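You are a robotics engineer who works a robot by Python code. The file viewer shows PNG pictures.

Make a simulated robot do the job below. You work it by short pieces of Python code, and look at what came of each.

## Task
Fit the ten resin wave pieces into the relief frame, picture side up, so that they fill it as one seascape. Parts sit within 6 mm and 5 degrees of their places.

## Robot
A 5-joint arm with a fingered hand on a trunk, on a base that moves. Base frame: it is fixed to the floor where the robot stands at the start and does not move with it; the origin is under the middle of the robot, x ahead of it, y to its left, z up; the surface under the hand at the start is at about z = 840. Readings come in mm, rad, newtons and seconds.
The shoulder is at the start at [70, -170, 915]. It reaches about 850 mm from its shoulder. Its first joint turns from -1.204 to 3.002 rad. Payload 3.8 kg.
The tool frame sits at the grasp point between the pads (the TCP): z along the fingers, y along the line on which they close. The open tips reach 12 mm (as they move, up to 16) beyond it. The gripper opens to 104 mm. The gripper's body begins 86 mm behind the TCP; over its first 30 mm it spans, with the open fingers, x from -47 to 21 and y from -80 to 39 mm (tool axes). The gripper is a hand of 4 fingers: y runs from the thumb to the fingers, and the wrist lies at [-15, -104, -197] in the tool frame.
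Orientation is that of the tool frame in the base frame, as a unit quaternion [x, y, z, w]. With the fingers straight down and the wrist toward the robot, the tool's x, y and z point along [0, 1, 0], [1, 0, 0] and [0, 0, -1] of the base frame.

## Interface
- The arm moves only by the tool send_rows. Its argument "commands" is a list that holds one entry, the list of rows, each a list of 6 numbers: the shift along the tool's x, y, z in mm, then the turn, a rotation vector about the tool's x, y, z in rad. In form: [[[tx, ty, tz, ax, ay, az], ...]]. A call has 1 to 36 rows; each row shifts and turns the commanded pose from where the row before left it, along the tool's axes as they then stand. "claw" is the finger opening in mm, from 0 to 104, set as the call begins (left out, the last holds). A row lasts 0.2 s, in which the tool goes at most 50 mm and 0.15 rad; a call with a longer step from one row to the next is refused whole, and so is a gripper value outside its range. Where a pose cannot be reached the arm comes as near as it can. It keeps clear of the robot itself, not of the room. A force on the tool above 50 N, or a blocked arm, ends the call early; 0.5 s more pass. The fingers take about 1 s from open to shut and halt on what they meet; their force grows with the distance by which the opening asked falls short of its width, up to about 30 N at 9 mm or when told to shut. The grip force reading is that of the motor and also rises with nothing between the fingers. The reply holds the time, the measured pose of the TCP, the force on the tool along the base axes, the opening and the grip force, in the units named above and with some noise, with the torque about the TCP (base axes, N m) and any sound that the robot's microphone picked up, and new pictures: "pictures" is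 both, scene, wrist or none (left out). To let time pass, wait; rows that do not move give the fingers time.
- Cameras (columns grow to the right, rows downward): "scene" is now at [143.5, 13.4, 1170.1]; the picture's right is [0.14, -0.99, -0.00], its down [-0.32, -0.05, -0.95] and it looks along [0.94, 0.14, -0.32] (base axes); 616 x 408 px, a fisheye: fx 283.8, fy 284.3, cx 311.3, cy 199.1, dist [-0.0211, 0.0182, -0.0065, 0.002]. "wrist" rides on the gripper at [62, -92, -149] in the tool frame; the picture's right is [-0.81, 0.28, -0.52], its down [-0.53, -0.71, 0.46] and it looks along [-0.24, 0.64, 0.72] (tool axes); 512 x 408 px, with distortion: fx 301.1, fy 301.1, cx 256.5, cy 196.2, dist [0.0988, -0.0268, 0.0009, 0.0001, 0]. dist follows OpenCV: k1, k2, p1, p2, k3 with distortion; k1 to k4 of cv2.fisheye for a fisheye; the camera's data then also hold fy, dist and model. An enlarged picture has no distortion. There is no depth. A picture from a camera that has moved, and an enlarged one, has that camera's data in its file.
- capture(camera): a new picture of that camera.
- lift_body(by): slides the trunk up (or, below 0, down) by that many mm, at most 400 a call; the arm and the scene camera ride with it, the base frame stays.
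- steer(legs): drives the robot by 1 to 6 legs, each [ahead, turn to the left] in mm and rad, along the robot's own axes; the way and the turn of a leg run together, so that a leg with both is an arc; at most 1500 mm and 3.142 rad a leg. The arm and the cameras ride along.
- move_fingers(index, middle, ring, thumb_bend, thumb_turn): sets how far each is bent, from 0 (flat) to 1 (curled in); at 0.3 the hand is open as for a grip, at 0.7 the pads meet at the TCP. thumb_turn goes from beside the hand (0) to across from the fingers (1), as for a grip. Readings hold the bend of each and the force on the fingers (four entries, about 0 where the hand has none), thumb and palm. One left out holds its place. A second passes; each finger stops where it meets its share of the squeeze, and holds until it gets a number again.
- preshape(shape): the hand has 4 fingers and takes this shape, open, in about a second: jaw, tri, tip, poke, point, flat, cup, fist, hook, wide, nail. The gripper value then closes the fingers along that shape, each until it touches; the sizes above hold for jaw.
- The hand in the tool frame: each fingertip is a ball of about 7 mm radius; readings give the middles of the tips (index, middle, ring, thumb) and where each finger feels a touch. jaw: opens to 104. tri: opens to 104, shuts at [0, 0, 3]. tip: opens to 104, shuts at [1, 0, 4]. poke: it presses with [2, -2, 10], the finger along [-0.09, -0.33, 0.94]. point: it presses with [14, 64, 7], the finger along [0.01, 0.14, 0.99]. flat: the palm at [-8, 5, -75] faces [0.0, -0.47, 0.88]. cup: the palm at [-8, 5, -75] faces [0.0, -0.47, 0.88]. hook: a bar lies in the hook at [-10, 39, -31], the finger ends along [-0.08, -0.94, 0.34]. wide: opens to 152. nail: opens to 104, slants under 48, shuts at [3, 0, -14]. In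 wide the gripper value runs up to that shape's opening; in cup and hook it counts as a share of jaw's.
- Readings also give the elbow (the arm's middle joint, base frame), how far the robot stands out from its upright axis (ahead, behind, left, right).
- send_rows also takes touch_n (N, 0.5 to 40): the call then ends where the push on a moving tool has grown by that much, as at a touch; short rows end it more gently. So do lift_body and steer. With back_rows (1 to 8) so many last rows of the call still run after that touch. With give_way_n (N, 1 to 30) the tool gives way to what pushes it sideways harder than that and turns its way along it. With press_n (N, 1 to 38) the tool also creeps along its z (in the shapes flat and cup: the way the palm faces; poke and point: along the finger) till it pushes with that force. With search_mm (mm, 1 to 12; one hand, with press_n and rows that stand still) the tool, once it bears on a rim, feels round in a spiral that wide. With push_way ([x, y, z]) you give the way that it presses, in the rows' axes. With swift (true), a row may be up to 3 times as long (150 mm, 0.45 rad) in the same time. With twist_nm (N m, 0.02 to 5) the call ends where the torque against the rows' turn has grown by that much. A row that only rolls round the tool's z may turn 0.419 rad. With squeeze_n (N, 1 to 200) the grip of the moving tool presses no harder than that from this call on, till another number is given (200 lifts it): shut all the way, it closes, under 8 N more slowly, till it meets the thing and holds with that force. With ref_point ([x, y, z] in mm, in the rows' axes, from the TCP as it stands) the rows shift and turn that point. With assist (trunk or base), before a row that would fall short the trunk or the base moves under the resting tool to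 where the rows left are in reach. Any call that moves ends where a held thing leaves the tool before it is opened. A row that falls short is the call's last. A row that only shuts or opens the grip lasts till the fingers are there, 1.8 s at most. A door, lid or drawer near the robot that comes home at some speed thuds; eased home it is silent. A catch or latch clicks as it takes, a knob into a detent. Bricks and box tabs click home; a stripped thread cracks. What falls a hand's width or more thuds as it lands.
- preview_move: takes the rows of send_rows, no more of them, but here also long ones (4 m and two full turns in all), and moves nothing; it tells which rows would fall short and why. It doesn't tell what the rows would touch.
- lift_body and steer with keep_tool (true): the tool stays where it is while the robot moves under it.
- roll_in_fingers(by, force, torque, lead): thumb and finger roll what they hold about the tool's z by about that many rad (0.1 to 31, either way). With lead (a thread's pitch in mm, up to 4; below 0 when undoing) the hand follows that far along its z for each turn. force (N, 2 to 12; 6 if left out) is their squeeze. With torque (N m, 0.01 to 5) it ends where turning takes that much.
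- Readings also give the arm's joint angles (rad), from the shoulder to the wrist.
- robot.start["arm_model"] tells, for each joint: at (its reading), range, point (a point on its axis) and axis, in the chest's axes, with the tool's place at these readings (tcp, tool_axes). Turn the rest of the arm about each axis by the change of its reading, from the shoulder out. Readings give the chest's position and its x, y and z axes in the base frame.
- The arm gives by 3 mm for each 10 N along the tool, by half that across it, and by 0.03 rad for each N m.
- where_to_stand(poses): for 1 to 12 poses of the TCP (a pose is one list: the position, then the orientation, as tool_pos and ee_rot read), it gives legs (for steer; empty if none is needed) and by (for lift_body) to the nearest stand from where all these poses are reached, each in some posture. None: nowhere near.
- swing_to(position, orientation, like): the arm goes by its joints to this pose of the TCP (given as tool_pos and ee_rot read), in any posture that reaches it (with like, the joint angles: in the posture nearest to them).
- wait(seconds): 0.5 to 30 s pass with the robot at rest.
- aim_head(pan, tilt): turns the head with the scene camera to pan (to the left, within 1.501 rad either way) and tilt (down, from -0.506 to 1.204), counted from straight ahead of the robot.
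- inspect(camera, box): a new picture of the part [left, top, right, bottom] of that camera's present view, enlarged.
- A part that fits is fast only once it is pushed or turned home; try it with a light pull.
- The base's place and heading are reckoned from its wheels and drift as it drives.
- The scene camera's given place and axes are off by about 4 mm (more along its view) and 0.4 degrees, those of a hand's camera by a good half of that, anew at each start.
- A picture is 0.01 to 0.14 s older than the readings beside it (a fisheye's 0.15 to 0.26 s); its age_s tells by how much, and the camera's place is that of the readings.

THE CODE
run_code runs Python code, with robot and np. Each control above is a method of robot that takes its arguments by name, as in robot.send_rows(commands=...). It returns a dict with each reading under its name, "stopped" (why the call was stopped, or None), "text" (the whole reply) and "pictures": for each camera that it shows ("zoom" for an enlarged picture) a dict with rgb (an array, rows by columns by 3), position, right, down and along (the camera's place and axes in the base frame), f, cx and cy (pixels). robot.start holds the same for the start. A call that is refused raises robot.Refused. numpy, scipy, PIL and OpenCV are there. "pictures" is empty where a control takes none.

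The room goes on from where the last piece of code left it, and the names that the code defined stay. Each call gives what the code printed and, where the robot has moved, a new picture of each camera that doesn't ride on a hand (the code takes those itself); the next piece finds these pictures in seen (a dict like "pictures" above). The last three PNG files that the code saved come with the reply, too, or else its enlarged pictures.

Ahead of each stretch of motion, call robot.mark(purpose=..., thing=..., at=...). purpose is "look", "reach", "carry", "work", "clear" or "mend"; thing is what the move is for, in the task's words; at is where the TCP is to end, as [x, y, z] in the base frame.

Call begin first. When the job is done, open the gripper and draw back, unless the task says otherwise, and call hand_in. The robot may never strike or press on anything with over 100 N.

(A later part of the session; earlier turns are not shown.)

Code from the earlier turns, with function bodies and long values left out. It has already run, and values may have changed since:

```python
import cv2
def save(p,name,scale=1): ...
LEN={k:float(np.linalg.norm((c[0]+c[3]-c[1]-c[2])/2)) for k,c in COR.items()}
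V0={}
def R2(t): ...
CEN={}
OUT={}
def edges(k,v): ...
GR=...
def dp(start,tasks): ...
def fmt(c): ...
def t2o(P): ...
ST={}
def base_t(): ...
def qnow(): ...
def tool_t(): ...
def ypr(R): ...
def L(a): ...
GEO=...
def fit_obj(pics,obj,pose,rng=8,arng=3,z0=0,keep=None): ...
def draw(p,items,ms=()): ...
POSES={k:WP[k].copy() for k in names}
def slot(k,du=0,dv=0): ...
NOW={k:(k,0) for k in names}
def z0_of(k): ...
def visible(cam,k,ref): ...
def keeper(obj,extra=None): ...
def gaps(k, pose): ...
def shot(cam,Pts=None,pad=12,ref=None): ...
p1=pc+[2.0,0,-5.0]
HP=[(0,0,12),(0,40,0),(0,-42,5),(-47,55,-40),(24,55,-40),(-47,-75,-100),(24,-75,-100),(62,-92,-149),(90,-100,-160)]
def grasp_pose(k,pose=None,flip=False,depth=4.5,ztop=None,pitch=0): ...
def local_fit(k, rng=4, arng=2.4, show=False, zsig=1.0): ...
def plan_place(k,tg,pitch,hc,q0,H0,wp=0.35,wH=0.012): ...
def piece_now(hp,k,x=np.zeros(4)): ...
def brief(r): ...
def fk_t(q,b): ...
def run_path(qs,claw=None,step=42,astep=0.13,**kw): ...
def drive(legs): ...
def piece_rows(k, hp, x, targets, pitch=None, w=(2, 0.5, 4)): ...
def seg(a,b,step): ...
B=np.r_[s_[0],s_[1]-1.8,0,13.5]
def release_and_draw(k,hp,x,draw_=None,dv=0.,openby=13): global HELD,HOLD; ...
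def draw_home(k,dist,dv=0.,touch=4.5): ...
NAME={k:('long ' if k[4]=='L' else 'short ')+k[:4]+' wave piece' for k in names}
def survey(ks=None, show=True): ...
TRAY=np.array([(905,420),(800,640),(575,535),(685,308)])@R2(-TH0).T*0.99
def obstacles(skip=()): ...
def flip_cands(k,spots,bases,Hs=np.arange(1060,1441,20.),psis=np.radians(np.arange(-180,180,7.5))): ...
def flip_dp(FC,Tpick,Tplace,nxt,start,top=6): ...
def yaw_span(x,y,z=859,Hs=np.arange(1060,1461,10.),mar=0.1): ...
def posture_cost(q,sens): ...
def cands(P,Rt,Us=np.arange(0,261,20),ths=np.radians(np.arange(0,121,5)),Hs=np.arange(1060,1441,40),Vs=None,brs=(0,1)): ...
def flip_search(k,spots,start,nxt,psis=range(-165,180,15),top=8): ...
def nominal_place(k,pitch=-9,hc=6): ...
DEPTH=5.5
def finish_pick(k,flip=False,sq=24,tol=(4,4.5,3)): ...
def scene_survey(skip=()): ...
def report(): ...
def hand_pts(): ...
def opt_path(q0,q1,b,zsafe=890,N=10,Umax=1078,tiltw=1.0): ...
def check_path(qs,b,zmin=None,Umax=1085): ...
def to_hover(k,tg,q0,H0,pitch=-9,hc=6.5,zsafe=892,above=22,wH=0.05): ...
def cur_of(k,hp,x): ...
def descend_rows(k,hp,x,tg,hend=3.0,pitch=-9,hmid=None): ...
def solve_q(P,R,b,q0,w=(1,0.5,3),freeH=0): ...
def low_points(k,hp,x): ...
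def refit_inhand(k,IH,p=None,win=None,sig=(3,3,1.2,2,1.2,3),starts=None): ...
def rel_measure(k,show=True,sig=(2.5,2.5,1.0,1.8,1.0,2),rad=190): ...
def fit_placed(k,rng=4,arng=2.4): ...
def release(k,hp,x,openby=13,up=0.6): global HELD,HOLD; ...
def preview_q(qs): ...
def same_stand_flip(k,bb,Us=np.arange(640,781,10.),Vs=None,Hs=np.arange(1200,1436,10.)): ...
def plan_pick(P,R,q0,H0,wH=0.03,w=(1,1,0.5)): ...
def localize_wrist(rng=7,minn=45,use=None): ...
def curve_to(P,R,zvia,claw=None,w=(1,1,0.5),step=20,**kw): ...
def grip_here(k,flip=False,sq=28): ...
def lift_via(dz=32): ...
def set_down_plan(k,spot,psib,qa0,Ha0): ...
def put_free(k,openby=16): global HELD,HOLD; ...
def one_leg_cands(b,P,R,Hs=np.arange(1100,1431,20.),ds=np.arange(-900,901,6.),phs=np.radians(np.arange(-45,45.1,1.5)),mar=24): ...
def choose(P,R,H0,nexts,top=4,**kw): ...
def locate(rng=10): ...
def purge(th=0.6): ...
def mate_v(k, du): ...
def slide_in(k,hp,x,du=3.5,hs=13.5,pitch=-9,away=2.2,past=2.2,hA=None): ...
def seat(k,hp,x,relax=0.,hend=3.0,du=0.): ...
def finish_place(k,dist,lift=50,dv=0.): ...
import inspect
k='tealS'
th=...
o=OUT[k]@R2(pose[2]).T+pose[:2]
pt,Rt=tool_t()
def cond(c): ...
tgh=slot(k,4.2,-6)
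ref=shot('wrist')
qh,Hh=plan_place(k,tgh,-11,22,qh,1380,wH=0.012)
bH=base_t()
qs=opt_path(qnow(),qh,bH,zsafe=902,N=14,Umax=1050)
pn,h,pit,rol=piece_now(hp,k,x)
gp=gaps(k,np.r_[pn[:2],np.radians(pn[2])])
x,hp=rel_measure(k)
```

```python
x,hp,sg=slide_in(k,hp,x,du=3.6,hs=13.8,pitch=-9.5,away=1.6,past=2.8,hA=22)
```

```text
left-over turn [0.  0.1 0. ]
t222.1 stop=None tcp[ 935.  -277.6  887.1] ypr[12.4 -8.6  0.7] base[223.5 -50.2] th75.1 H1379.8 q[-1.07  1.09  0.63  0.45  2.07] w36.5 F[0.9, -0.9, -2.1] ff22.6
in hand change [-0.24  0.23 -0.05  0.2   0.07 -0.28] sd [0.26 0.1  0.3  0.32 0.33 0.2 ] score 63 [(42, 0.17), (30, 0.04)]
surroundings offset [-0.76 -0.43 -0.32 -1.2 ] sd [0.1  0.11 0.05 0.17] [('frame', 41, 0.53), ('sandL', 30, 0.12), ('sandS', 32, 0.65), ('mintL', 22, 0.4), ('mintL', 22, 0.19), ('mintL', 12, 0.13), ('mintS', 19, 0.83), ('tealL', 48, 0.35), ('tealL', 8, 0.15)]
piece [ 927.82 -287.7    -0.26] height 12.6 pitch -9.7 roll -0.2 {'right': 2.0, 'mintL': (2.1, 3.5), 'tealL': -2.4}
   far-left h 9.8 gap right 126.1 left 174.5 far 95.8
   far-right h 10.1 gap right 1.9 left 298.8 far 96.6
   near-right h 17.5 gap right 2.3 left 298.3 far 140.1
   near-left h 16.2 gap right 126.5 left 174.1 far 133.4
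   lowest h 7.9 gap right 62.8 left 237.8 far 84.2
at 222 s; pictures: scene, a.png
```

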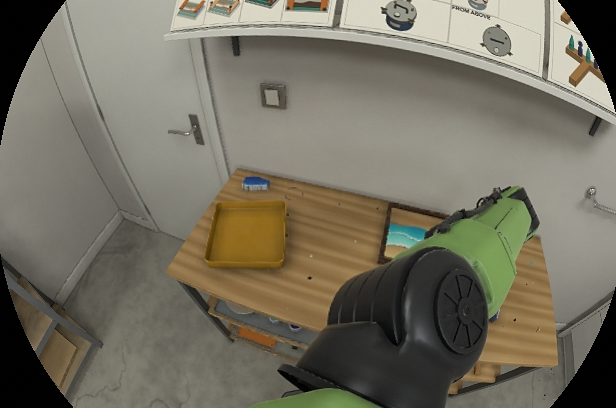

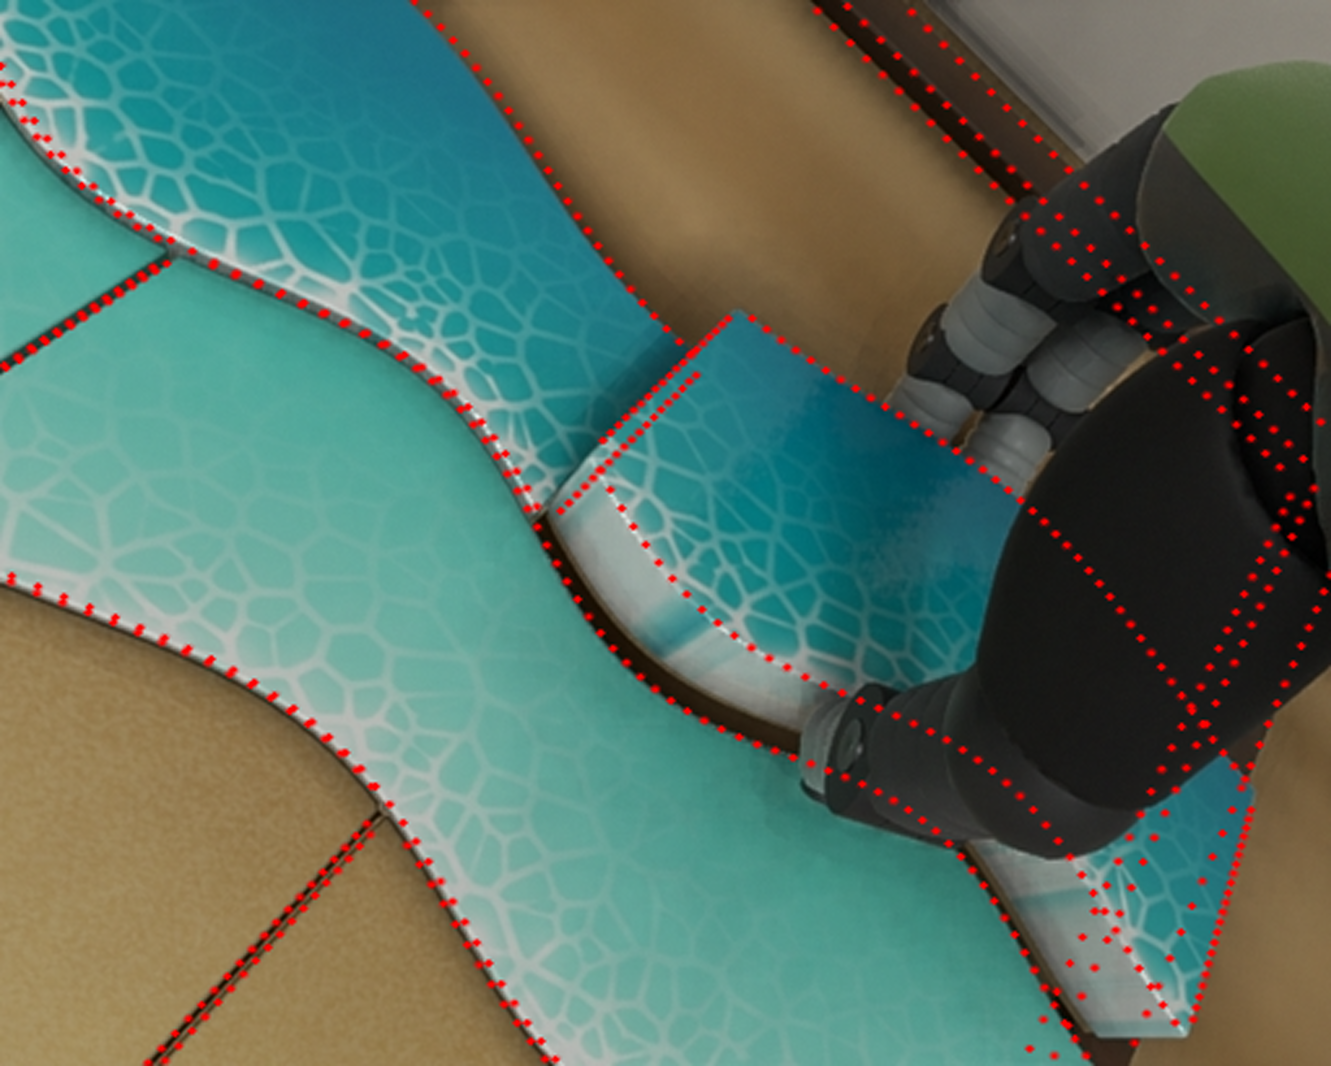

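```python
x,hp=seat(k,hp,x,relax=0.6*sg)
```

```text
t223.7 stop=stopped in row 6: the force on the tool changed by as much as was asked; the commanded pose now lies on the row's line, as far along as the tool got tcp[ 934.3 -278.1  883.5] ypr[12.5 -7.8  0.6] base[223.3 -50.4] th75.1 H1379.8 q[-1.05  1.08  0.63  0.43  2.05] w36.5 F[-0.2, -1.9, -1.1] ff22.3
[[8.3, 23.1, 4.5], [-8.3, 22.7, 4.1], None, [0.4, -24.4, 2.6]] [11.4, 10.9, 0.0, 0.1, 21.9, 0.0]
in hand change [-0.33  0.11  0.04 -0.24 -0.15  0.12] sd [0.25 0.09 0.29 0.32 0.33 0.2 ] score 64 [(42, 0.15), (30, 0.05)]
surroundings offset [-0.82 -0.03 -0.37 -0.38] sd [0.1  0.11 0.05 0.16] [('frame', 43, 0.49), ('sandL', 30, 0.39), ('sandS', 31, 0.69), ('mintL', 20, 0.51), ('mintL', 24, 0.16), ('mintL', 11, 0.15), ('mintS', 17, 0.77), ('tealL', 47, 0.32), ('tealL', 8, 0.13)]
piece [ 928.04 -287.56   -0.11] height 8.5 pitch -8.7 roll -0.4 {'right': 2.2, 'mintL': (2.4, 3.8), 'tealL': -2.6}
   far-left h 5.7 gap right 126.3 left 174.3 far 95.6
   far-right h 6.4 gap right 2.1 left 298.6 far 96.2
   near-right h 13.1 gap right 2.4 left 298.2 far 139.8
   near-left h 11.5 gap right 126.6 left 174.0 far 133.4
   lowest h 4.2 gap right 65.1 left 235.5 far 83.9
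at 224 s; pictures: scene, a.png
```

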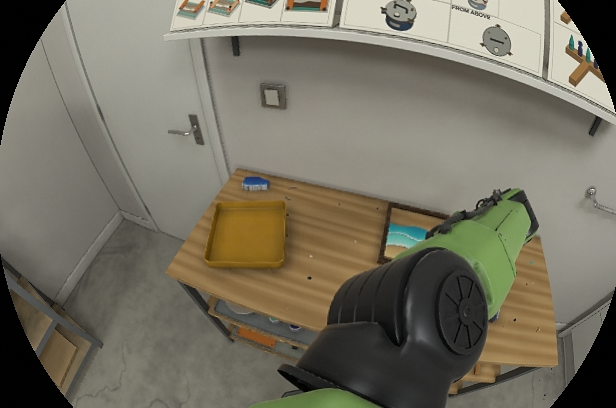

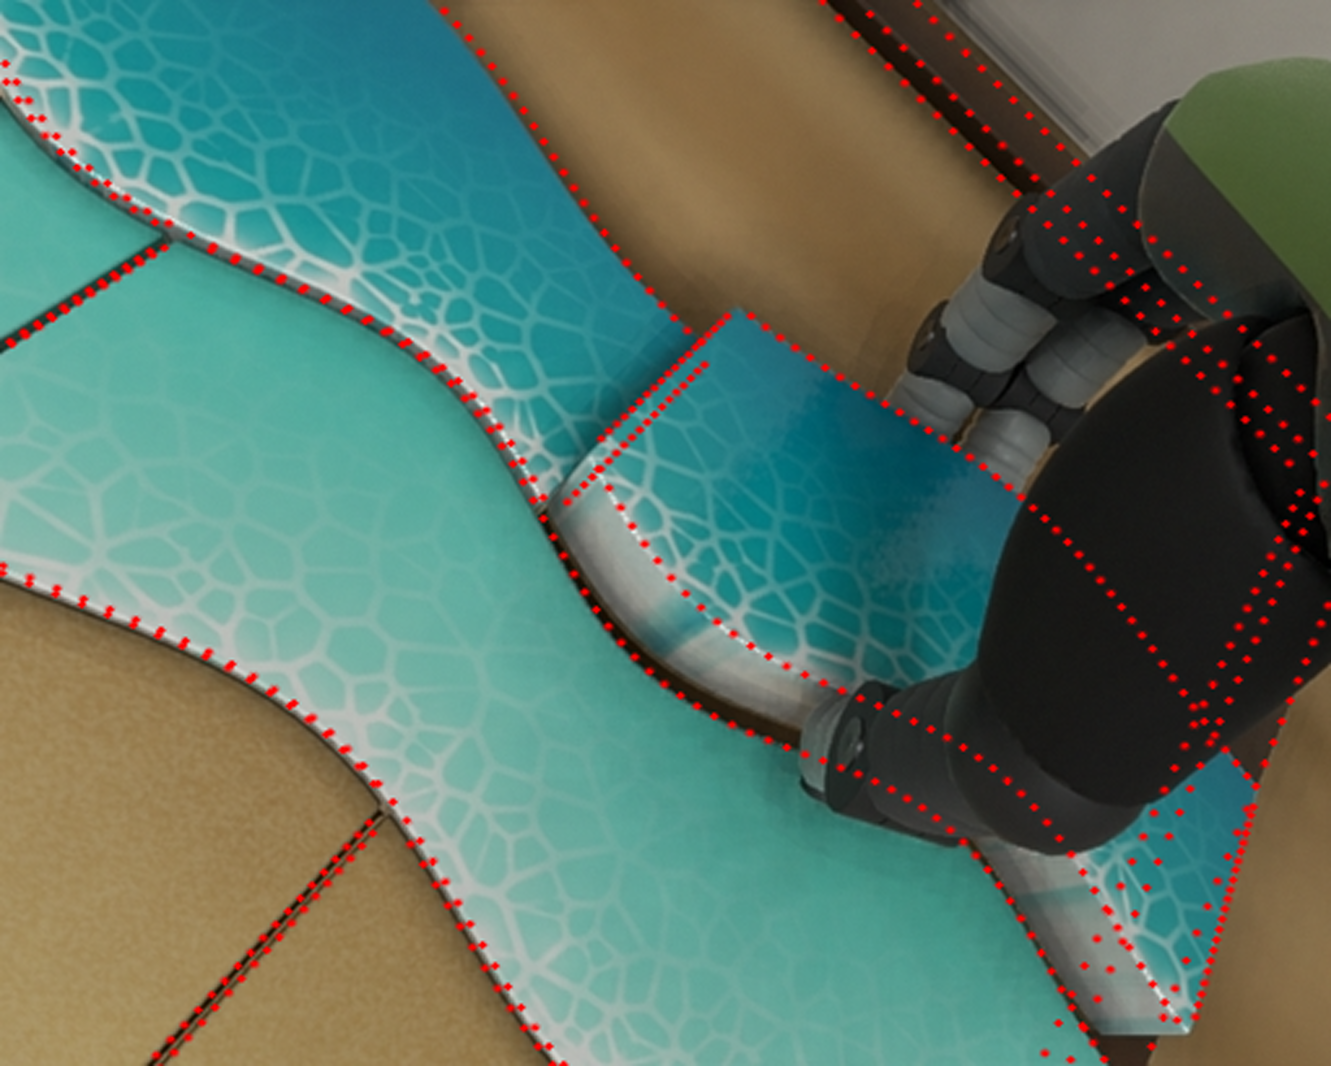

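```python
print(ST['text'][:1200])
o=OUT[k]*[GEO['su'],GEO['sv']]; B=np.c_[o,np.full(len(o),-GEO[k[:4]])]@hp[0].T+hp[1]
ref=shot('wrist')
p1=shot('wrist',np.array([B[60],B[60]+[20,0,25],B[60]+[-20,-10,-5]]),pad=14,ref=ref)
pt,Rt=tool_t(); th=pt+Rt@np.array(ST['fingertips'][3])
p2=shot('wrist',np.array([th+[0,10,-12],th+[-12,-10,-12],th+[10,10,6]]),pad=14,ref=ref)
p3=shot('scene',np.array([B[59],B[60],B[0],B[119]]),pad=10)
save(np.concatenate([cv2.resize(p['rgb'],(640,510),interpolation=cv2.INTER_CUBIC) for p in (p1,p2,p3)],1),'a.png')
```

```text
Traceback (most recent call last):
  File "code139", line 1, in <module>
    print(ST['text'][:1200])
          ~~^^^^^^^^
KeyError: 'text'
at 224 s; pictures: none, as the robot has not moved
```

```python
print({a:v for a,v in ST.items() if a!='pictures'})
o=OUT[k]*[GEO['su'],GEO['sv']]; B=np.c_[o,np.full(len(o),-GEO[k[:4]])]@hp[0].T+hp[1]
ref=shot('wrist')
p1=shot('wrist',np.array([B[60],B[60]+[20,0,25],B[60]+[-20,-10,-5]]),pad=14,ref=ref)
pt,Rt=tool_t(); th=pt+Rt@np.array(ST['fingertips'][3])
p2=shot('wrist',np.array([th+[0,10,-12],th+[-12,-10,-12],th+[10,10,6]]),pad=14,ref=ref)
save(np.concatenate([cv2.resize(np.clip(p['rgb']*1.5,0,255).astype(np.uint8),(900,717),interpolation=cv2.INTER_CUBIC) for p in (p1,p2)],1),'a.png')
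print(th)
```

```text
{'stopped': "stopped in row 6: the force on the tool changed by as much as was asked; the commanded pose now lies on the row's line, as far along as the tool got", 't': 223.7, 'tool_pos': array([ 959.78327706, -180.09900608,  884.54473548]), 'ee_rot': array([ 0.58422888,  0.80871572, -0.0516602 , -0.04457274]), 'ft_force': [-0.2, -1.9, -1.1], 'wrist_torque': [-0.01, 0.0, -0.03], 'gripper_width': 36.5, 'finger_force': 22.3, 'shape': 'tri', 'bend': [0.54, 0.55, 1.0, 0.55, 1.0], 'finger forces': [11.4, 10.9, 0.0, 0.1, 21.9, 0.0], 'fingertips': [[8.3, 27.3, 3.3], [-7.4, 26.6, 3.9], [-26.1, -3.4, -66.0], [0.3, -29.6, 3.2]], 'joint angles': [-1.051, 1.075, 0.0, 0.628, 0.0, 0.433, 2.054], 'elbow': [684.1, -153.7, 1274.5], 'trunk travel left (down, up)': [-831.0, 109.0], 'robot x, y, heading': [233.1, -32.0, 1.413], 'stands out': [272.0, 272.0, 309.0, 812.0], 'chest position': [229.2, -27.9, 1379.8], 'chest axes': [[0.1565, 0.9877, 0.0004], [-0.9877, 0.1565, 0.0005], [0.0004, -0.0004, 1.0]], 'head pan, tilt': [-1.0, 0.801], "joints allow a turn about the tool's z of": [0.175, 0.0], 'touch': [[8.3, 23.1, 4.5], [-8.3, 22.7, 4.1], None, [0.4, -24.4, 2.6]], 'stopped in row 9': "the force on the tool changed by as much as was asked; the commanded pose now lies on the row's line, as far along as the tool got", 'mean force': [-0.38, 0.28, -1.11], 'stopped in row 8': "the force on the tool changed by as much as was asked; the commanded pose now lies on the row's line, as far along as the tool got", 'stopped in row 4': "the force on the tool changed by as much as was asked; the commanded pose now lies on the row's line, as far along as the tool got", 'out of reach, approached as far as the arm can': "row 3 (row 3: the arm can't take that pose from this posture; short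 by 13.0 mm and 0.052 rad)", 'stopped in row 11': "the force on the tool changed by as much as was asked; the commanded pose now lies on the row's line, as far along as the tool got", 'stopped in row 12': "the force on the tool changed by as much as was asked; the commanded pose now lies on the row's line, as far along as the tool got", 'stopped in row 6': "the force on the tool changed by as much as was asked; the commanded pose now lies on the row's line, as far along as the tool got"}
[ 905.19663019 -282.9843796   885.39294061]
at 224 s; pictures: a.png
```

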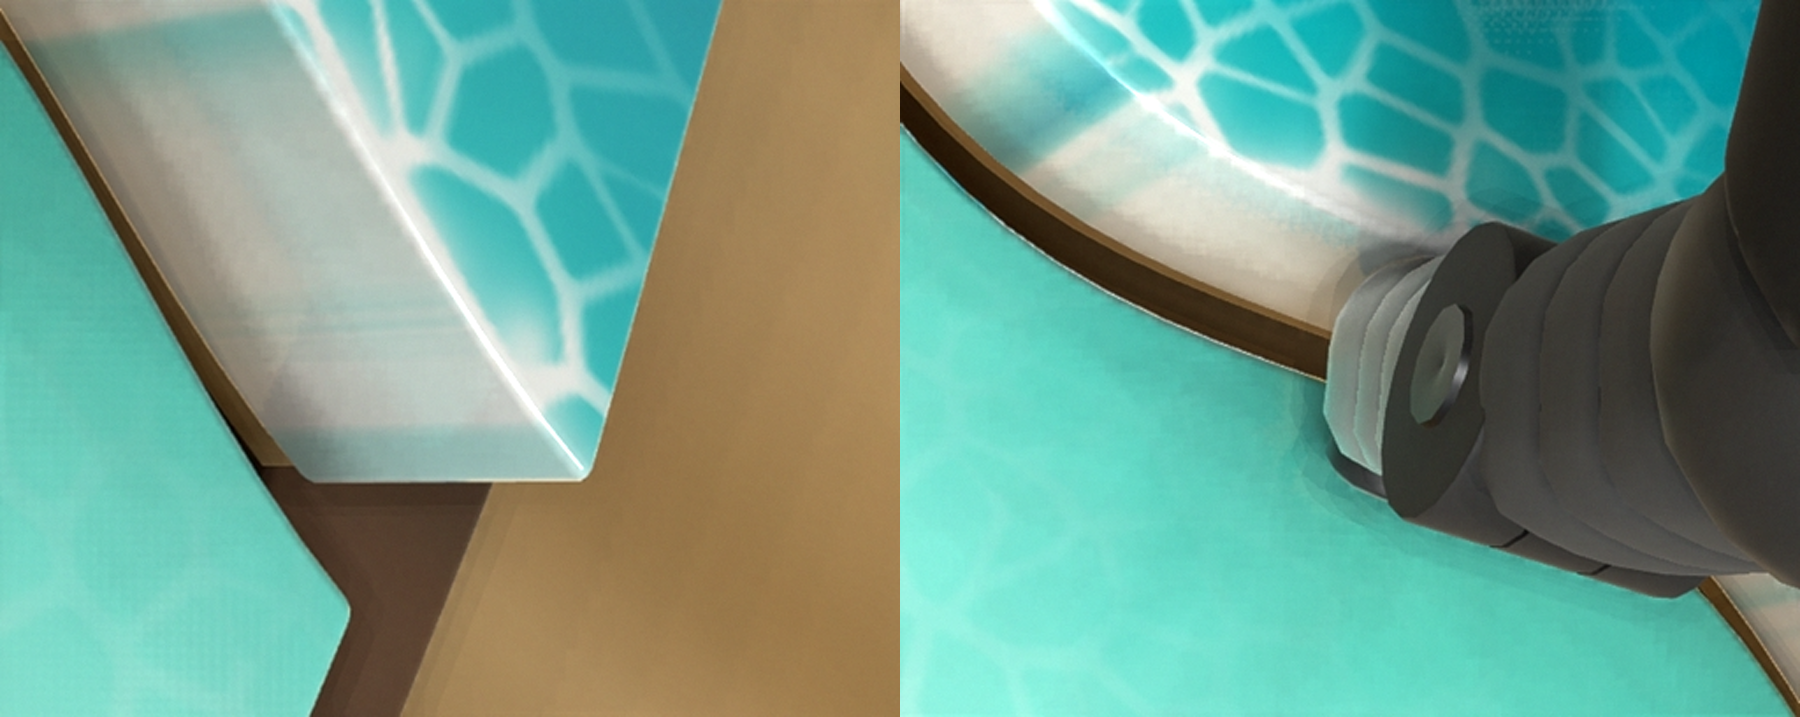

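```python
c=hp[1]
def ps_(j,x):
    p0=POSES['frame'] if j=='frame' else POSES[NOW[j][0]]; return np.r_[c[:2]+R2(np.radians(x[2]))@(p0[:2]-c[:2])+x[:2],p0[2]+np.radians(x[2])]
p1=shot('wrist',np.array([B[60],B[60]+[30,0,25],B[60]+[-60,-16,-8]]),pad=10,ref=ref); p1['rgb']=np.clip(p1['rgb']*1.8,0,255).astype(np.uint8)
zt0=GEO['zt']; GEO['zt']=zt0+x[3]
try: im=draw(p1,[(k,hp),('frame',ps_('frame',x),0),('mintL',ps_('mintL',x),GEO['floor'])])
finally: GEO['zt']=zt0
save(cv2.resize(im,None,fx=2.4,fy=2.4,interpolation=cv2.INTER_CUBIC),'a.png')
```

```text
at 224 s; pictures: a.png
```

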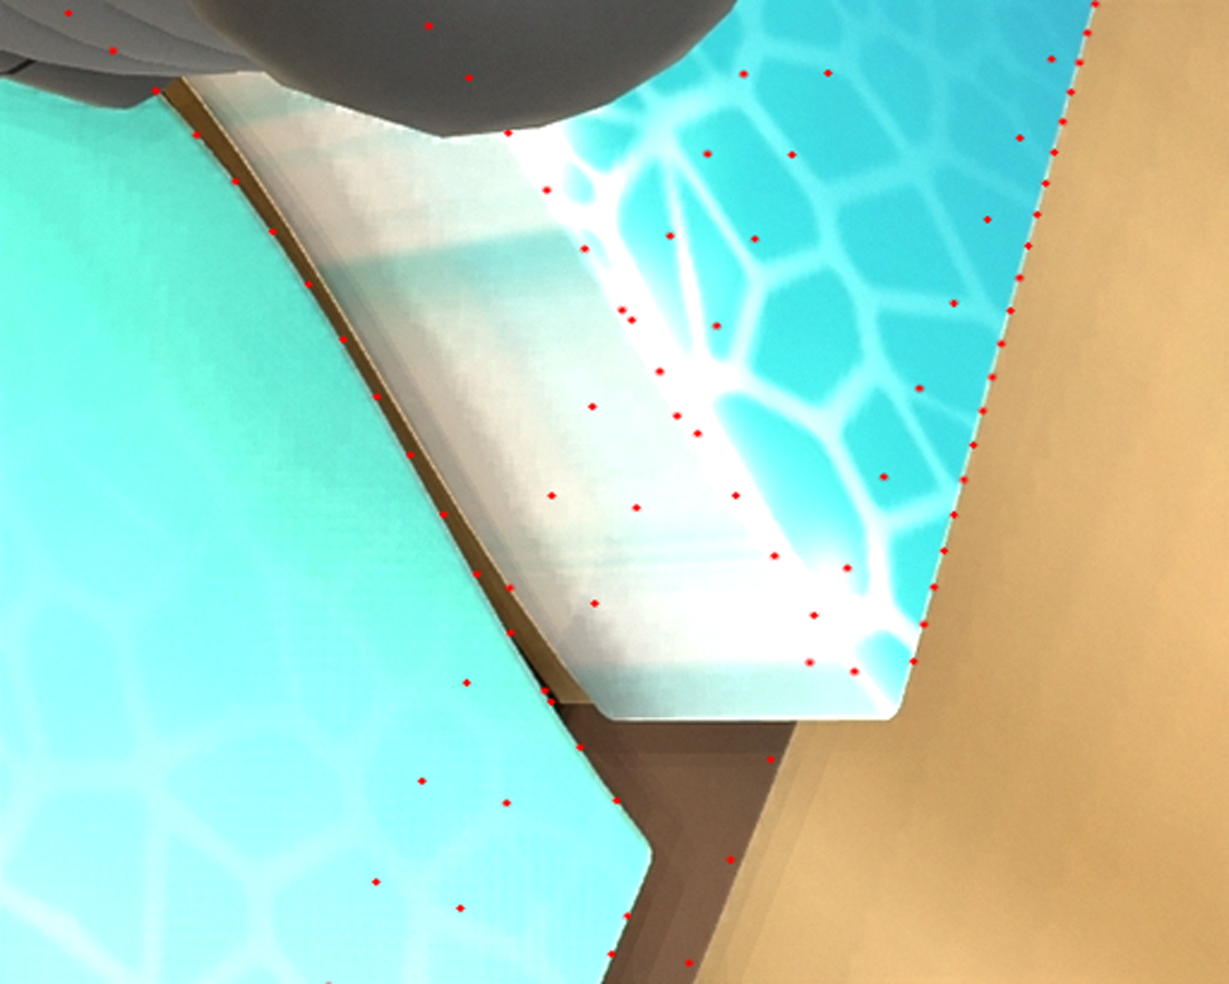

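```python
release(k,hp,x)
```

```text
t225.3 stop=None tcp[ 934.9 -274.9  882.5] ypr[12.5 -7.8  0.6] base[223.2 -50. ] th75.1 H1379.9 q[-1.05  1.08  0.63  0.43  2.05] w50.9 F[-0.2, -0.1, 0.7] ff0.0
tealS [ 4.2 -0.6] -0.04 (73, 0.12) {'right': -0.2, 'mintL': (3.3, 3.7), 'tealL': -0.2} 
  6dof [-0.03  0.14  0.09 -0.25 -0.14 -0.08] sd [0.16 0.07 0.29 0.3  0.35 0.13]
tips [[962.7, -263.1, 876.2], [966.0, -279.5, 876.1], [901.0, -284.5, 885.1]] top 879.4
at 225 s; pictures: scene, a.png
```

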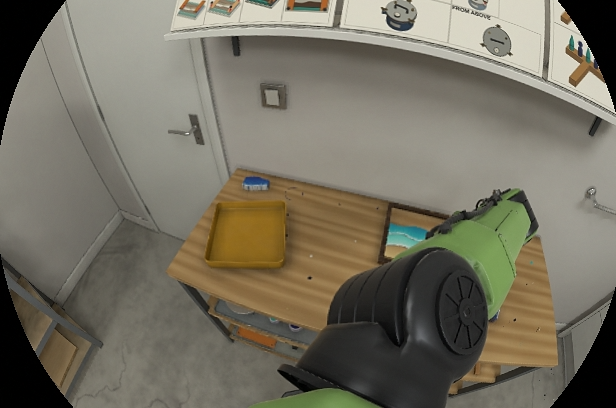

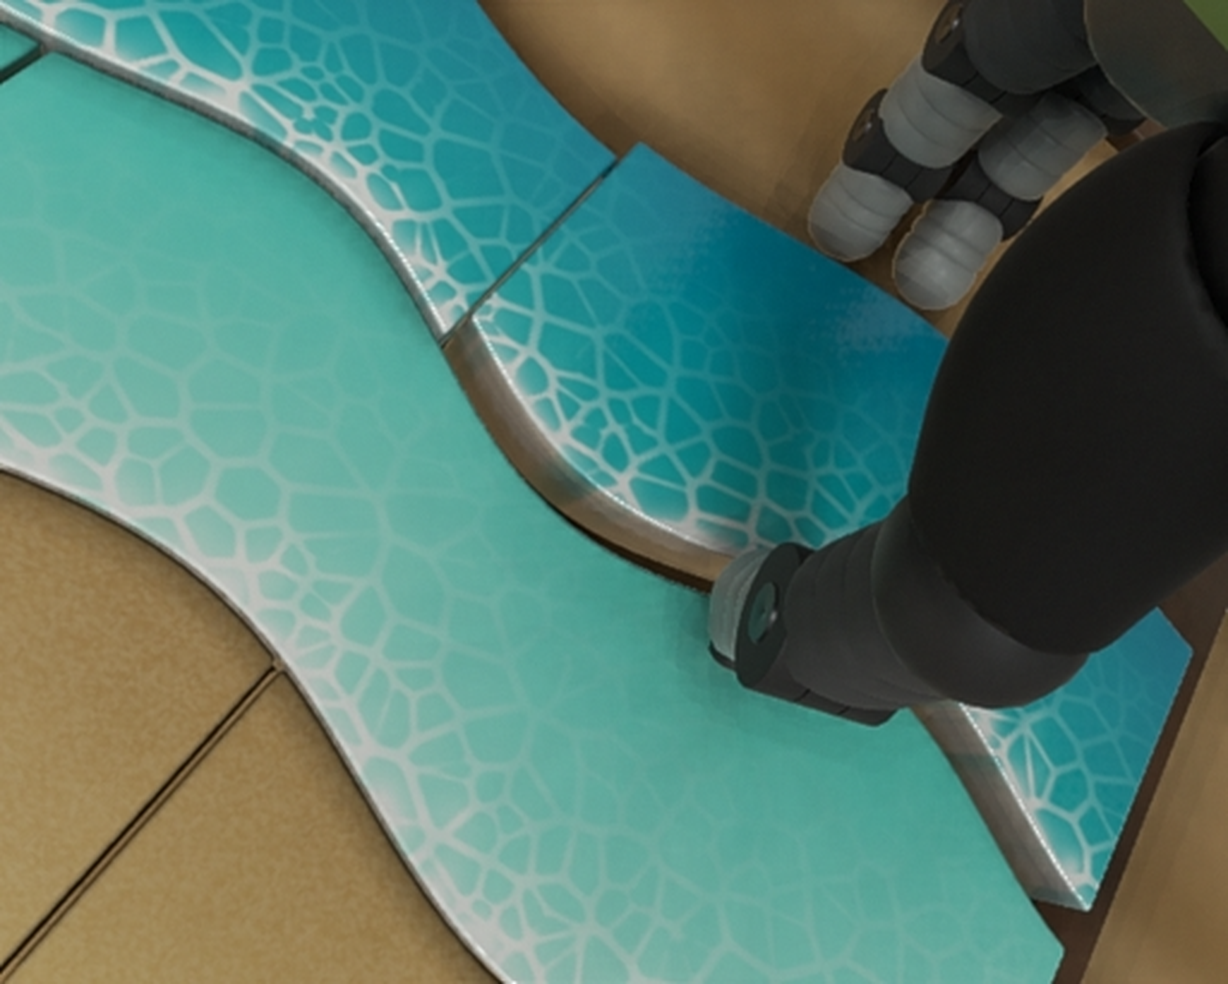

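```python
finish_place(k,10.5,lift=50)
```

```text
t228.1 stop=None tcp[ 928.9 -277.4  892.2] ypr[ 12.3 -11.2   0.7] base[223.8 -50.5] th75.1 H1378.3 q[-1.14  1.12  0.67  0.46  2.14] w50.2 F[-0.2, -0.5, 0.2] ff0.0
t229.3 stop=None tcp[ 929.6 -277.2  944.5] ypr[ 12.6 -11.3   0.8] base[224.6 -50.3] th75.1 H1429.3 q[-1.14  1.12  0.68  0.46  2.13] w50.2 F[0.0, 0.3, 0.3] ff0.1
wrist 12 tealS@2 [-0.5 -1.4] 0.09 (69, 0.05)
sandL [0.5 0.5] 0.1 {'near': 0.4, 'left': 0.2, 'sandS': 1.3, 'mintL': (0.2, 0.4), 'mintS': (-0.3, 0.7)}
sandS [0.1 0.2] 0.1 {'near': -0.0, 'right': 0.8, 'sandL': 1.3, 'mintL': (0.5, 0.9)}
mintL [0.8 0. ] -0.1 {'right': 0.4, 'sandL': (0.2, 0.4), 'sandS': (0.5, 0.9), 'mintS': 0.3, 'tealL': (-0.7, 0.7), 'tealS': (-0.2, 0.2)}
mintS [ 0.7 -0.5] 0.3 {'left': 0.8, 'sandL': (-0.3, 0.7), 'mintL': 0.3, 'tealL': (-0.3, 1.1)}
tealL [ 1.2 -1.7] -0.3 {'left': 2.0, 'mintL': (-0.7, 0.7), 'mintS': (-0.3, 1.1), 'tealS': -1.0}
tealS [0.8 0.2] 0.1 {'right': 0.6, 'mintL': (-0.2, 0.2), 'tealL': -1.0}
at 229 s; pictures: scene, a.png
```

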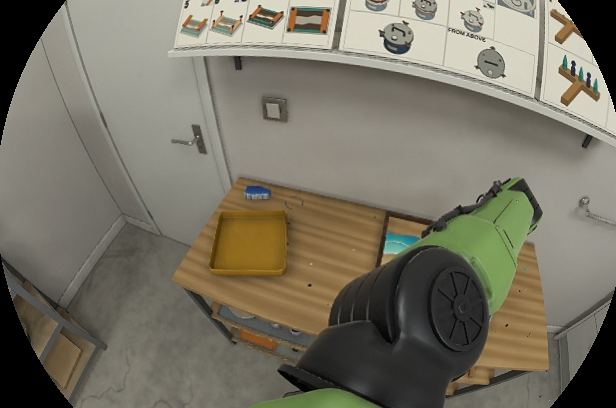

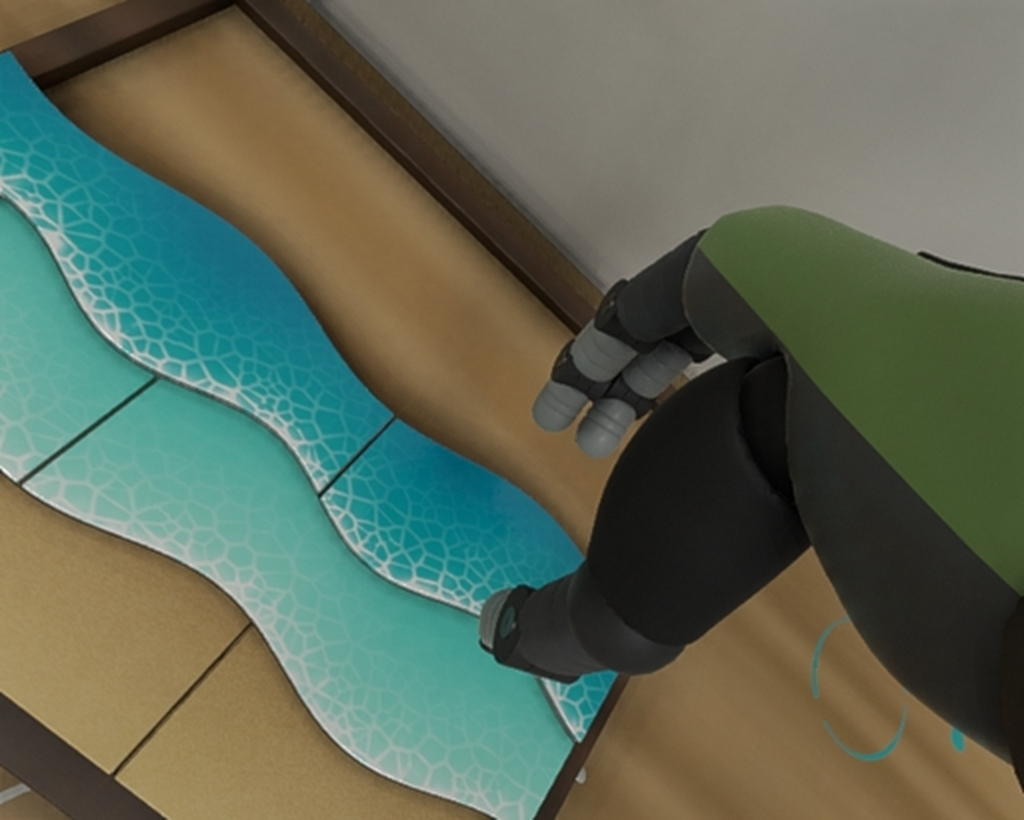

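```python
POSES['tealL@2']=POSES['tealL@1']+[0,1.5,0]; NOW['tealL']=('tealL@2',1); survey(['tealL'],show=False)
for j in ('blueS','blueL','navyL','navyS'):
    o=OUT[j]; vs=np.linspace(-LEN[j]/2,LEN[j]/2,400)+V0[j]-CEN[j][1]; a,b_=edges(j,vs); com=((b_-a)*vs).sum()/(b_-a).sum()
    print(j,POSES[NOW[j][0]][:2].round(1),np.degrees(POSES[NOW[j][0]][2]).round(1),'com v',com.round(1),'slot',slot(j).round(1))
    for v in range(-30,31,5):
        a1,b1=edges(j,np.array([v-8.,v,v+8])); a2,b2=edges(j,np.array([v-1.,v+1])); print('   v',v,'w',(b1[1]-a1[1]).round(1),'near normal',-np.degrees(np.arctan((a2[1]-a2[0])/2)).round(1),'far normal',-np.degrees(np.arctan((b1[2]-b1[0])/16)).round(1))
save(np.zeros((8,8,3),np.uint8),'a.png')
```

```text
wrist 12 tealL@2 [-0.7 -1.3] 0.32 (109, 0.24)
sandL [0.5 0.4] 0.1 {'near': 0.4, 'left': 0.2, 'sandS': 1.3, 'mintL': (0.2, 0.4), 'mintS': (-0.3, 0.7)}
sandS [0.1 0.2] 0.1 {'near': -0.0, 'right': 0.8, 'sandL': 1.3, 'mintL': (0.5, 0.9)}
mintL [0.8 0. ] -0.1 {'right': 0.4, 'sandL': (0.2, 0.4), 'sandS': (0.5, 0.9), 'mintS': 0.3, 'tealL': (-0.6, 0.3), 'tealS': (-0.2, 0.2)}
mintS [ 0.7 -0.5] 0.3 {'left': 0.8, 'sandL': (-0.3, 0.7), 'mintL': 0.3, 'tealL': (-0.3, 0.4)}
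tealL [ 0.8 -0.6] -0.0 {'left': 1.0, 'mintL': (-0.6, 0.3), 'mintS': (-0.3, 0.4), 'tealS': 0.1}
tealS [0.8 0.3] 0.1 {'right': 0.7, 'mintL': (-0.2, 0.2), 'tealL': 0.1}
blueS [1003.2  465.1] 7.5 com v 0.0 slot [968.  -99.2   0. ]
   v -30 w 39.1 near normal 13.5 far normal -17.3
   v -25 w 42.0 near normal 14.9 far normal -18.0
   v -20 w 45.1 near normal 15.7 far normal -17.5
   v -15 w 48.0 near normal 15.7 far normal -15.9
   v -10 w 50.7 near normal 15.0 far normal -13.1
   v -5 w 53.0 near normal 13.6 far normal -9.3
   v 0 w 54.8 near normal 11.5 far normal -4.7
   v 5 w 55.9 near normal 8.9 far normal 0.2
   v 10 w 56.3 near normal 5.8 far normal 5.1
   v 15 w 56.0 near normal 2.3 far normal 9.6
   v 20 w 55.0 near normal -1.2 far normal 13.3
   v 25 w 53.4 near normal -4.7 far normal 16.1
   v 30 w 51.2 near normal -7.9 far normal 17.6
blueL [ 670.6 -178.5] -11.8 com v -0.1 slot [ 968.7 -254.1    0. ]
   v -30 w 34.4 near normal 5.9 far normal 14.2
   v -25 w 33.9 near normal 9.0 far normal 10.7
   v -20 w 34.0 near normal 11.6 far normal 6.4
   v -15 w 34.8 near normal 13.6 far normal 1.6
   v -10 w 36.2 near normal 15.0 far normal -3.4
   v -5 w 38.1 near normal 15.7 far normal -8.1
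   v 0 w 40.4 near normal 15.6 far normal -12.1
   v 5 w 43.0 near normal 14.9 far normal -15.2
   v 10 w 45.8 near normal 13.4 far normal -17.2
   v 15 w 48.6 near normal 11.3 far normal -18.0
   v 20 w 51.1 near normal 8.6 far normal -17.6
   v 25 w 53.3 near normal 5.5 far normal -16.0
   v 30 w 55.0 near normal 2.0 far normal -13.2
navyL [ 680.5 -358.9] -89.5 com v 0.0 slot [1012.1 -134.2    0. ]
   v -30 w 49.2 near normal 11.1 far normal -0.0
   v -25 w 50.0 near normal 6.7 far normal -0.0
   v -20 w 50.4 near normal 1.7 far normal -0.0
   v -15 w 50.3 near normal -3.4 far normal -0.0
   v -10 w 49.8 near normal -8.2 far normal -0.0
   v -5 w 48.9 near normal -12.4 far normal -0.0
   v 0 w 47.6 near normal -15.6 far normal -0.0
   v 5 w 46.1 near normal -17.7 far normal -0.0
   v 10 w 44.5 near normal -18.5 far normal -0.0
   v 15 w 42.8 near normal -18.1 far normal -0.0
   v 20 w 41.2 near normal -16.5 far normal -0.0
   v 25 w 39.9 near normal -13.7 far normal -0.0
   v 30 w 38.8 near normal -9.9 far normal -0.0
navyS [ 741.4 -429.9] 87.7 com v -0.0 slot [1012.  -282.8    0. ]
   v -30 w 39.3 near normal 12.0 far normal -0.0
   v -25 w 40.5 near normal 15.3 far normal -0.0
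   v -20 w 42.0 near normal 17.5 far normal -0.0
   v -15 w 43.7 near normal 18.5 far normal -0.0
   v -10 w 45.3 near normal 18.2 far normal -0.0
   v -5 w 46.9 near normal 16.7 far normal -0.0
   v 0 w 48.3 near normal 14.0 far normal -0.0
   v 5 w 49.4 near normal 10.3 far normal -0.0
   v 10 w 50.1 near normal 5.7 far normal -0.0
   v 15 w 50.4 near normal 0.7 far normal -0.0
   v 20 w 50.2 near normal -4.4 far normal -0.0
   v 25 w 49.6 near normal -9.1 far normal -0.0
   v 30 w 48.6 near normal -13.1 far normal -0.0
at 229 s; pictures: a.png
```

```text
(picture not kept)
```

```python
GR['blueL']=(-11,6); GR['navyL']=(-10,-1); GR['blueS']=(7,4)
TK={}
for j in ('blueS','blueL','navyL','navyS'):
    TK['pick',j]=('pick '+j,cands(*grasp_pose(j,depth=DEPTH)[:2])); TK['place',j]=('place '+j,cands(*nominal_place(j))); print(j,len(TK['pick',j][1]),len(TK['place',j][1]))
st=np.r_[base_t()[:3],1380,qnow(),0,0]
for order in (['blueS','blueL','navyL','navyS'],['blueS','blueL','navyS','navyL'],['blueL','blueS','navyL','navyS'],['blueL','blueS','navyS','navyL']):
    tasks=[TK[a,j] for j in order for a in ('pick','place')]
    path,c=dp(st,tasks); print(order,round(c,1))
    for t,p in zip(tasks,path): print('   ',t[0],fmt(p))
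```

```text
blueS 314 368
blueL 2257 349
navyL 450 199
navyS 665 176
['blueS', 'blueL', 'navyL', 'navyS'] 41.1
    pick blueS U220 V121 th65 H1180 q[ 0.98  0.58  0.68 -1.16  0.53] cost0.2 sens-0.02
    place blueS U200 V-364 th55 H1180 q[ 1.06  0.48  0.7  -1.37  0.52] cost0.0 sens0.00
    pick blueL U120 V-478 th75 H1300 q[ 0.03  0.64  1.79 -1.71  1.43] cost0.0 sens-0.10
    place blueL U220 V-398 th35 H1300 q[ 0.88  0.24  0.73 -1.16  0.36] cost0.0 sens-0.02
    pick navyL U60 V-498 th65 H1420 q[ 0.47  0.49  0.75 -1.77  2.37] cost0.2 sens-0.08
    place navyL U260 V-310 th45 H1300 q[ 0.81  0.38  0.82 -1.25  0.57] cost0.0 sens-0.03
    pick navyS U180 V-387 th40 H1260 q[-0.94  1.89  1.72  0.34  1.19] cost2.6 sens-0.52
    place navyS U240 V-335 th30 H1260 q[ 0.95  0.26  0.75 -1.24  0.33] cost0.0 sens-0.01
['blueS', 'blueL', 'navyS', 'navyL'] 39.9
    pick blueS U220 V121 th65 H1180 q[ 0.98  0.58  0.68 -1.16  0.53] cost0.2 sens-0.02
    place blueS U200 V-329 th50 H1180 q[ 1.04  0.42  0.76 -1.4   0.48] cost0.0 sens0.00
    pick blueL U60 V-495 th70 H1220 q[ 0.32  0.63  1.68 -1.8   1.18] cost0.5 sens-0.05
    place blueL U200 V-402 th35 H1220 q[ 1.    0.26  0.76 -1.31  0.33] cost0.0 sens-0.00
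    pick navyS U200 V-403 th40 H1260 q[-0.94  1.89  1.81  0.25  1.2 ] cost2.5 sens-0.52
    place navyS U240 V-374 th35 H1260 q[ 0.93  0.3   0.76 -1.25  0.39] cost0.0 sens-0.01
    pick navyL U60 V-498 th65 H1420 q[ 0.47  0.49  0.75 -1.77  2.37] cost0.2 sens-0.08
    place navyL U260 V-299 th45 H1340 q[ 0.8   0.38  0.69 -1.11  0.58] cost0.1 sens-0.04
['blueL', 'blueS', 'navyL', 'navyS'] 43.0
    pick blueL U120 V-478 th75 H1300 q[ 0.03  0.64  1.79 -1.71  1.43] cost0.0 sens-0.10
    place blueL U180 V-429 th40 H1140 q[ 1.16  0.34  0.7  -1.41  0.32] cost0.0 sens0.01
    pick blueS U220 V119 th65 H1140 q[ 1.02  0.59  0.74 -1.26  0.51] cost0.0 sens0.00
    place blueS U180 V-278 th45 H1140 q[ 1.14  0.41  0.72 -1.43  0.38] cost0.0 sens0.02
    pick navyL U40 V-428 th60 H1420 q[ 0.42  0.52  0.81 -1.74  2.29] cost0.1 sens-0.09
    place navyL U240 V-270 th40 H1260 q[ 0.9   0.36  0.79 -1.28  0.48] cost0.0 sens-0.02
    pick navyS U180 V-323 th35 H1260 q[-0.96  1.89  1.64  0.47  1.12] cost2.8 sens-0.50
    place navyS U240 V-296 th25 H1260 q[ 0.97  0.22  0.7  -1.21  0.27] cost0.0 sens-0.01
['blueL', 'blueS', 'navyS', 'navyL'] 43.2
    pick blueL U120 V-449 th75 H1340 q[-0.09  0.65  1.76 -1.59  1.49] cost0.0 sens-0.11
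    place blueL U180 V-395 th35 H1180 q[ 1.13  0.28  0.64 -1.31  0.29] cost0.5 sens0.00
    pick blueS U220 V121 th65 H1180 q[ 0.98  0.58  0.68 -1.16  0.53] cost0.2 sens-0.02
    place blueS U220 V-373 th55 H1220 q[ 0.96  0.45  0.77 -1.35  0.57] cost0.0 sens-0.01
    pick navyS U200 V-403 th40 H1260 q[-0.94  1.89  1.81  0.25  1.2 ] cost2.5 sens-0.52
    place navyS U240 V-374 th35 H1260 q[ 0.93  0.3   0.76 -1.25  0.39] cost0.0 sens-0.01
    pick navyL U60 V-498 th65 H1420 q[ 0.47  0.49  0.75 -1.77  2.37] cost0.2 sens-0.08
    place navyL U260 V-299 th45 H1340 q[ 0.8   0.38  0.69 -1.11  0.58] cost0.1 sens-0.04
at 229 s; pictures: none, as the robot has not moved
```

```python
k='blueS'; P,R,w=grasp_pose(k,depth=DEPTH); print(P,ypr(R),w,TRAY, HP)
g,legs=choose(P,R,1380,[TK['place','blueS'][1],TK['pick','blueL'][1]],top=8)
pts=P+np.array(HP)@R.T; print(pts.round(0))
```

```text
[1002.90836735  472.07793973  864.76550638] [11.45229662 -0.          0.        ] 55.849999999996825 [[934.50482718 319.86992743]
 [853.89057546 547.34253   ]
 [621.49508951 467.24569417]
 [706.30784236 232.36363897]] [(0, 0, 12), (0, 40, 0), (0, -42, 5), (-47, 55, -40), (24, 55, -40), (-47, -75, -100), (24, -75, -100), (62, -92, -149), (90, -100, -160)]
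8.6+8.5 U220 V121 th65 H1180 q[ 0.98  0.58  0.68 -1.16  0.53] cost0.2 sens-0.02 [nan nan]
8.9+8.5 U220 V127 th65 H1220 q[ 0.95  0.57  0.59 -1.05  0.55] cost0.9 sens-0.04 [nan nan]
8.5+8.9 U220 V158 th60 H1220 q[ 0.92  0.51  0.69 -1.09  0.52] cost0.1 sens-0.03 [nan nan]
8.9+8.7 U220 V119 th65 H1140 q[ 1.02  0.59  0.74 -1.26  0.51] cost0.0 sens0.00 [nan nan]
8.8+9.0 U220 V153 th60 H1180 q[ 0.95  0.52  0.76 -1.2   0.5 ] cost0.0 sens-0.01 [nan nan]
7.9+9.9 U240 V243 th50 H1300 q[ 0.74  0.39  0.79 -0.99  0.49] cost0.0 sens-0.03 [nan nan]
8.3+9.7 U240 V232 th50 H1260 q[ 0.77  0.39  0.89 -1.11  0.48] cost0.0 sens-0.03 [nan nan]
9.8+8.2 U220 V90 th70 H1140 q[ 1.05  0.65  0.65 -1.21  0.53] cost1.3 sens0.00 [nan nan]
legs [[0.0, 0.2881], [170.3, 0.0], [0.0, -0.4643]] base clear 26 hand U 1039
[[1003.  472.  853.]
 [1042.  480.  865.]
 [ 962.  464.  860.]
 [1066.  437.  905.]
 [1052.  507.  905.]
 [ 939.  411.  965.]
 [ 925.  481.  965.]
 [ 900.  515. 1014.]
 [ 887.  540. 1025.]]
at 229 s; pictures: none, as the robot has not moved
```

```python
robot.mark(purpose='reach',thing=NAME[k],at=L(t2o(P)))
drive(legs); locate()
P,R,w=grasp_pose(k,depth=DEPTH)
for H0 in (1160,1190,1220): qg,Hg=plan_pick(P,R,g[4:9],H0,wH=0.04)
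```

```text
t234.0 stop=None tcp[ 874.  -231.3  942.5] ypr[  2.2 -11.2   0.8] base[220.3 116.6] th64.9 H1429.7 q[-1.14  1.12  0.68  0.46  2.13] w50.2 F[-1.1, 0.1, -0.5] ff0.0
expected [220.  120.7] 65.0 settled by [0.1 0.4]
  scene blueS [0.1 2.6] -0.12 (100, 0.12) 
  wrist sandL [-0.4  1. ] -0.34 (124, 0.43) unused
  wrist sandS [-0.7  1.8] 0.01 (82, 0.23) 
corr [-0.3  2.2] -0.04 err [0.5 0.5]
base [220.8 113.5] 64.94 clear 35
pick q [ 1.01  0.57  0.69 -1.19  0.51] H 1158.8 left-over [0.31 0.02 0.79]
pick q [ 1.    0.57  0.63 -1.12  0.52] H 1185.4 left-over [0.43 0.03 1.09]
pick q [ 1.    0.56  0.55 -1.03  0.52] H 1208.4 left-over [0.64 0.02 1.6 ]
at 234 s; pictures: scene, a.png
```

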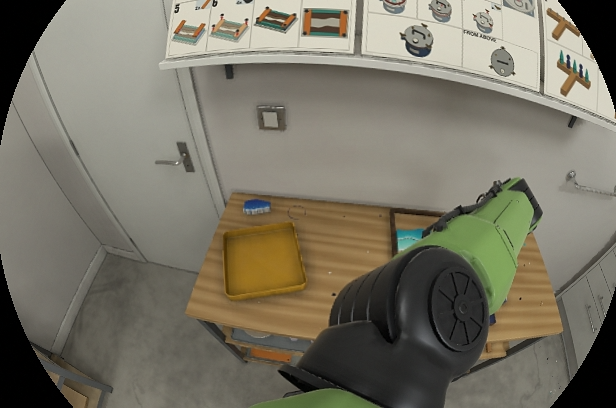

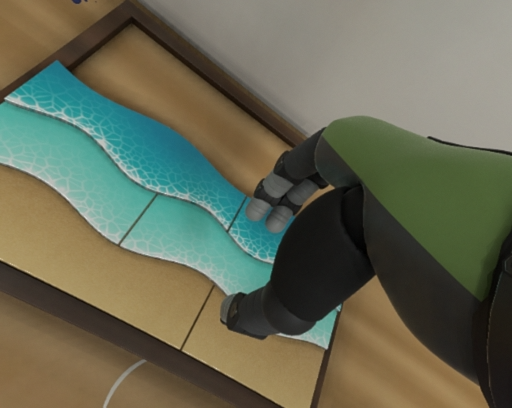

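```python
qg,Hg=plan_pick(P,R,g[4:9],1192,wH=0.04)
bH=base_t(); qs=opt_path(qnow(),qg,bH,zsafe=915,N=14,Umax=1066); check_path(qs,bH,905)
print(np.array([np.r_[fk_t(q,bH)[0],fk_t(q,bH)[2][2],fk_t(q,bH)[2][3],ypr(fk_t(q,bH)[1])] for q in qs]).round(0))
print(fk_t(qg,np.r_[bH[:3],Hg])[2].round(0))
run_path(qs,claw=float(round(w+16)))
ps,ztop=local_fit(k,rng=8,show=True,zsig=0.3)
P2,R2_,w2=grasp_pose(k,ps,ztop=ztop,depth=DEPTH); pt,Rt=tool_t(); print(P2-pt, ypr(R2_), ypr(Rt))
```

```text
pick q [ 1.    0.57  0.62 -1.11  0.52] H 1187.1 left-over [0.44 0.03 1.12]
path: lowest 914, farthest 1067, tilt 18
[[ 876. -233.  944.  629. -135. 1341.  812. -254. 1158.    2.  -11.    1.]
 [ 912. -179.  933.  639. -121. 1331.  831. -207. 1139.    7.   -6.    1.]
 [ 944. -124.  927.  646. -109. 1322.  846. -160. 1125.   10.   -1.    1.]
 [ 971.  -69.  926.  651.  -97. 1310.  857. -112. 1114.   12.    5.    1.]
 [ 991.  -15.  927.  654.  -84. 1296.  864.  -64. 1104.   13.    9.    1.]
 [1005.   37.  929.  654.  -70. 1278.  867.  -15. 1096.   12.   13.    2.]
 [1014.   89.  931.  653.  -51. 1258.  867.   36. 1090.   11.   16.    3.]
 [1018.  139.  932.  651.  -27. 1236.  865.   87. 1087.    9.   18.    4.]
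 [1020.  188.  935.  650.    4. 1216.  865.  141. 1089.    6.   18.    4.]
 [1020.  237.  942.  650.   40. 1203.  866.  194. 1099.    4.   17.    5.]
 [1020.  284.  954.  652.   81. 1197.  870.  245. 1116.    3.   15.    4.]
 [1018.  329.  971.  656.  122. 1201.  875.  294. 1141.    3.   12.    4.]
 [1015.  371.  995.  661.  163. 1214.  882.  338. 1172.    4.    9.    3.]
 [1011.  409. 1026.  667.  201. 1235.  890.  376. 1211.    6.    6.    2.]
 [1007.  443. 1063.  672.  234. 1264.  898.  408. 1255.    9.    3.    1.]
 [1003.  472. 1107.  678.  261. 1300.  905.  433. 1305.   13.   -0.    0.]]
[[ 341.  134. 1187.]
 [ 404.  105. 1187.]
 [ 678.  261. 1057.]
 [ 905.  433. 1062.]
 [ 937.  441. 1018.]]
t239.2 stop=None tcp[1003.8  473.3 1108. ] ypr[12.5  0.   0.6] base[220.3 113.6] th64.9 H1429.4 q[ 1.01  0.56  0.61 -1.1   0.52] w73.2 F[-0.2, -1.0, 0.2] ff0.1
blueS seen at [ 0.4 -2.5] -0.78 dz -0.46 n 100 med 0.15
[   0.56209714   -1.83514946 -245.26944751] [10.66328797 -0.          0.        ] [12.53878795  0.10477661  0.73445774]
at 239 s; pictures: scene, a.png
```

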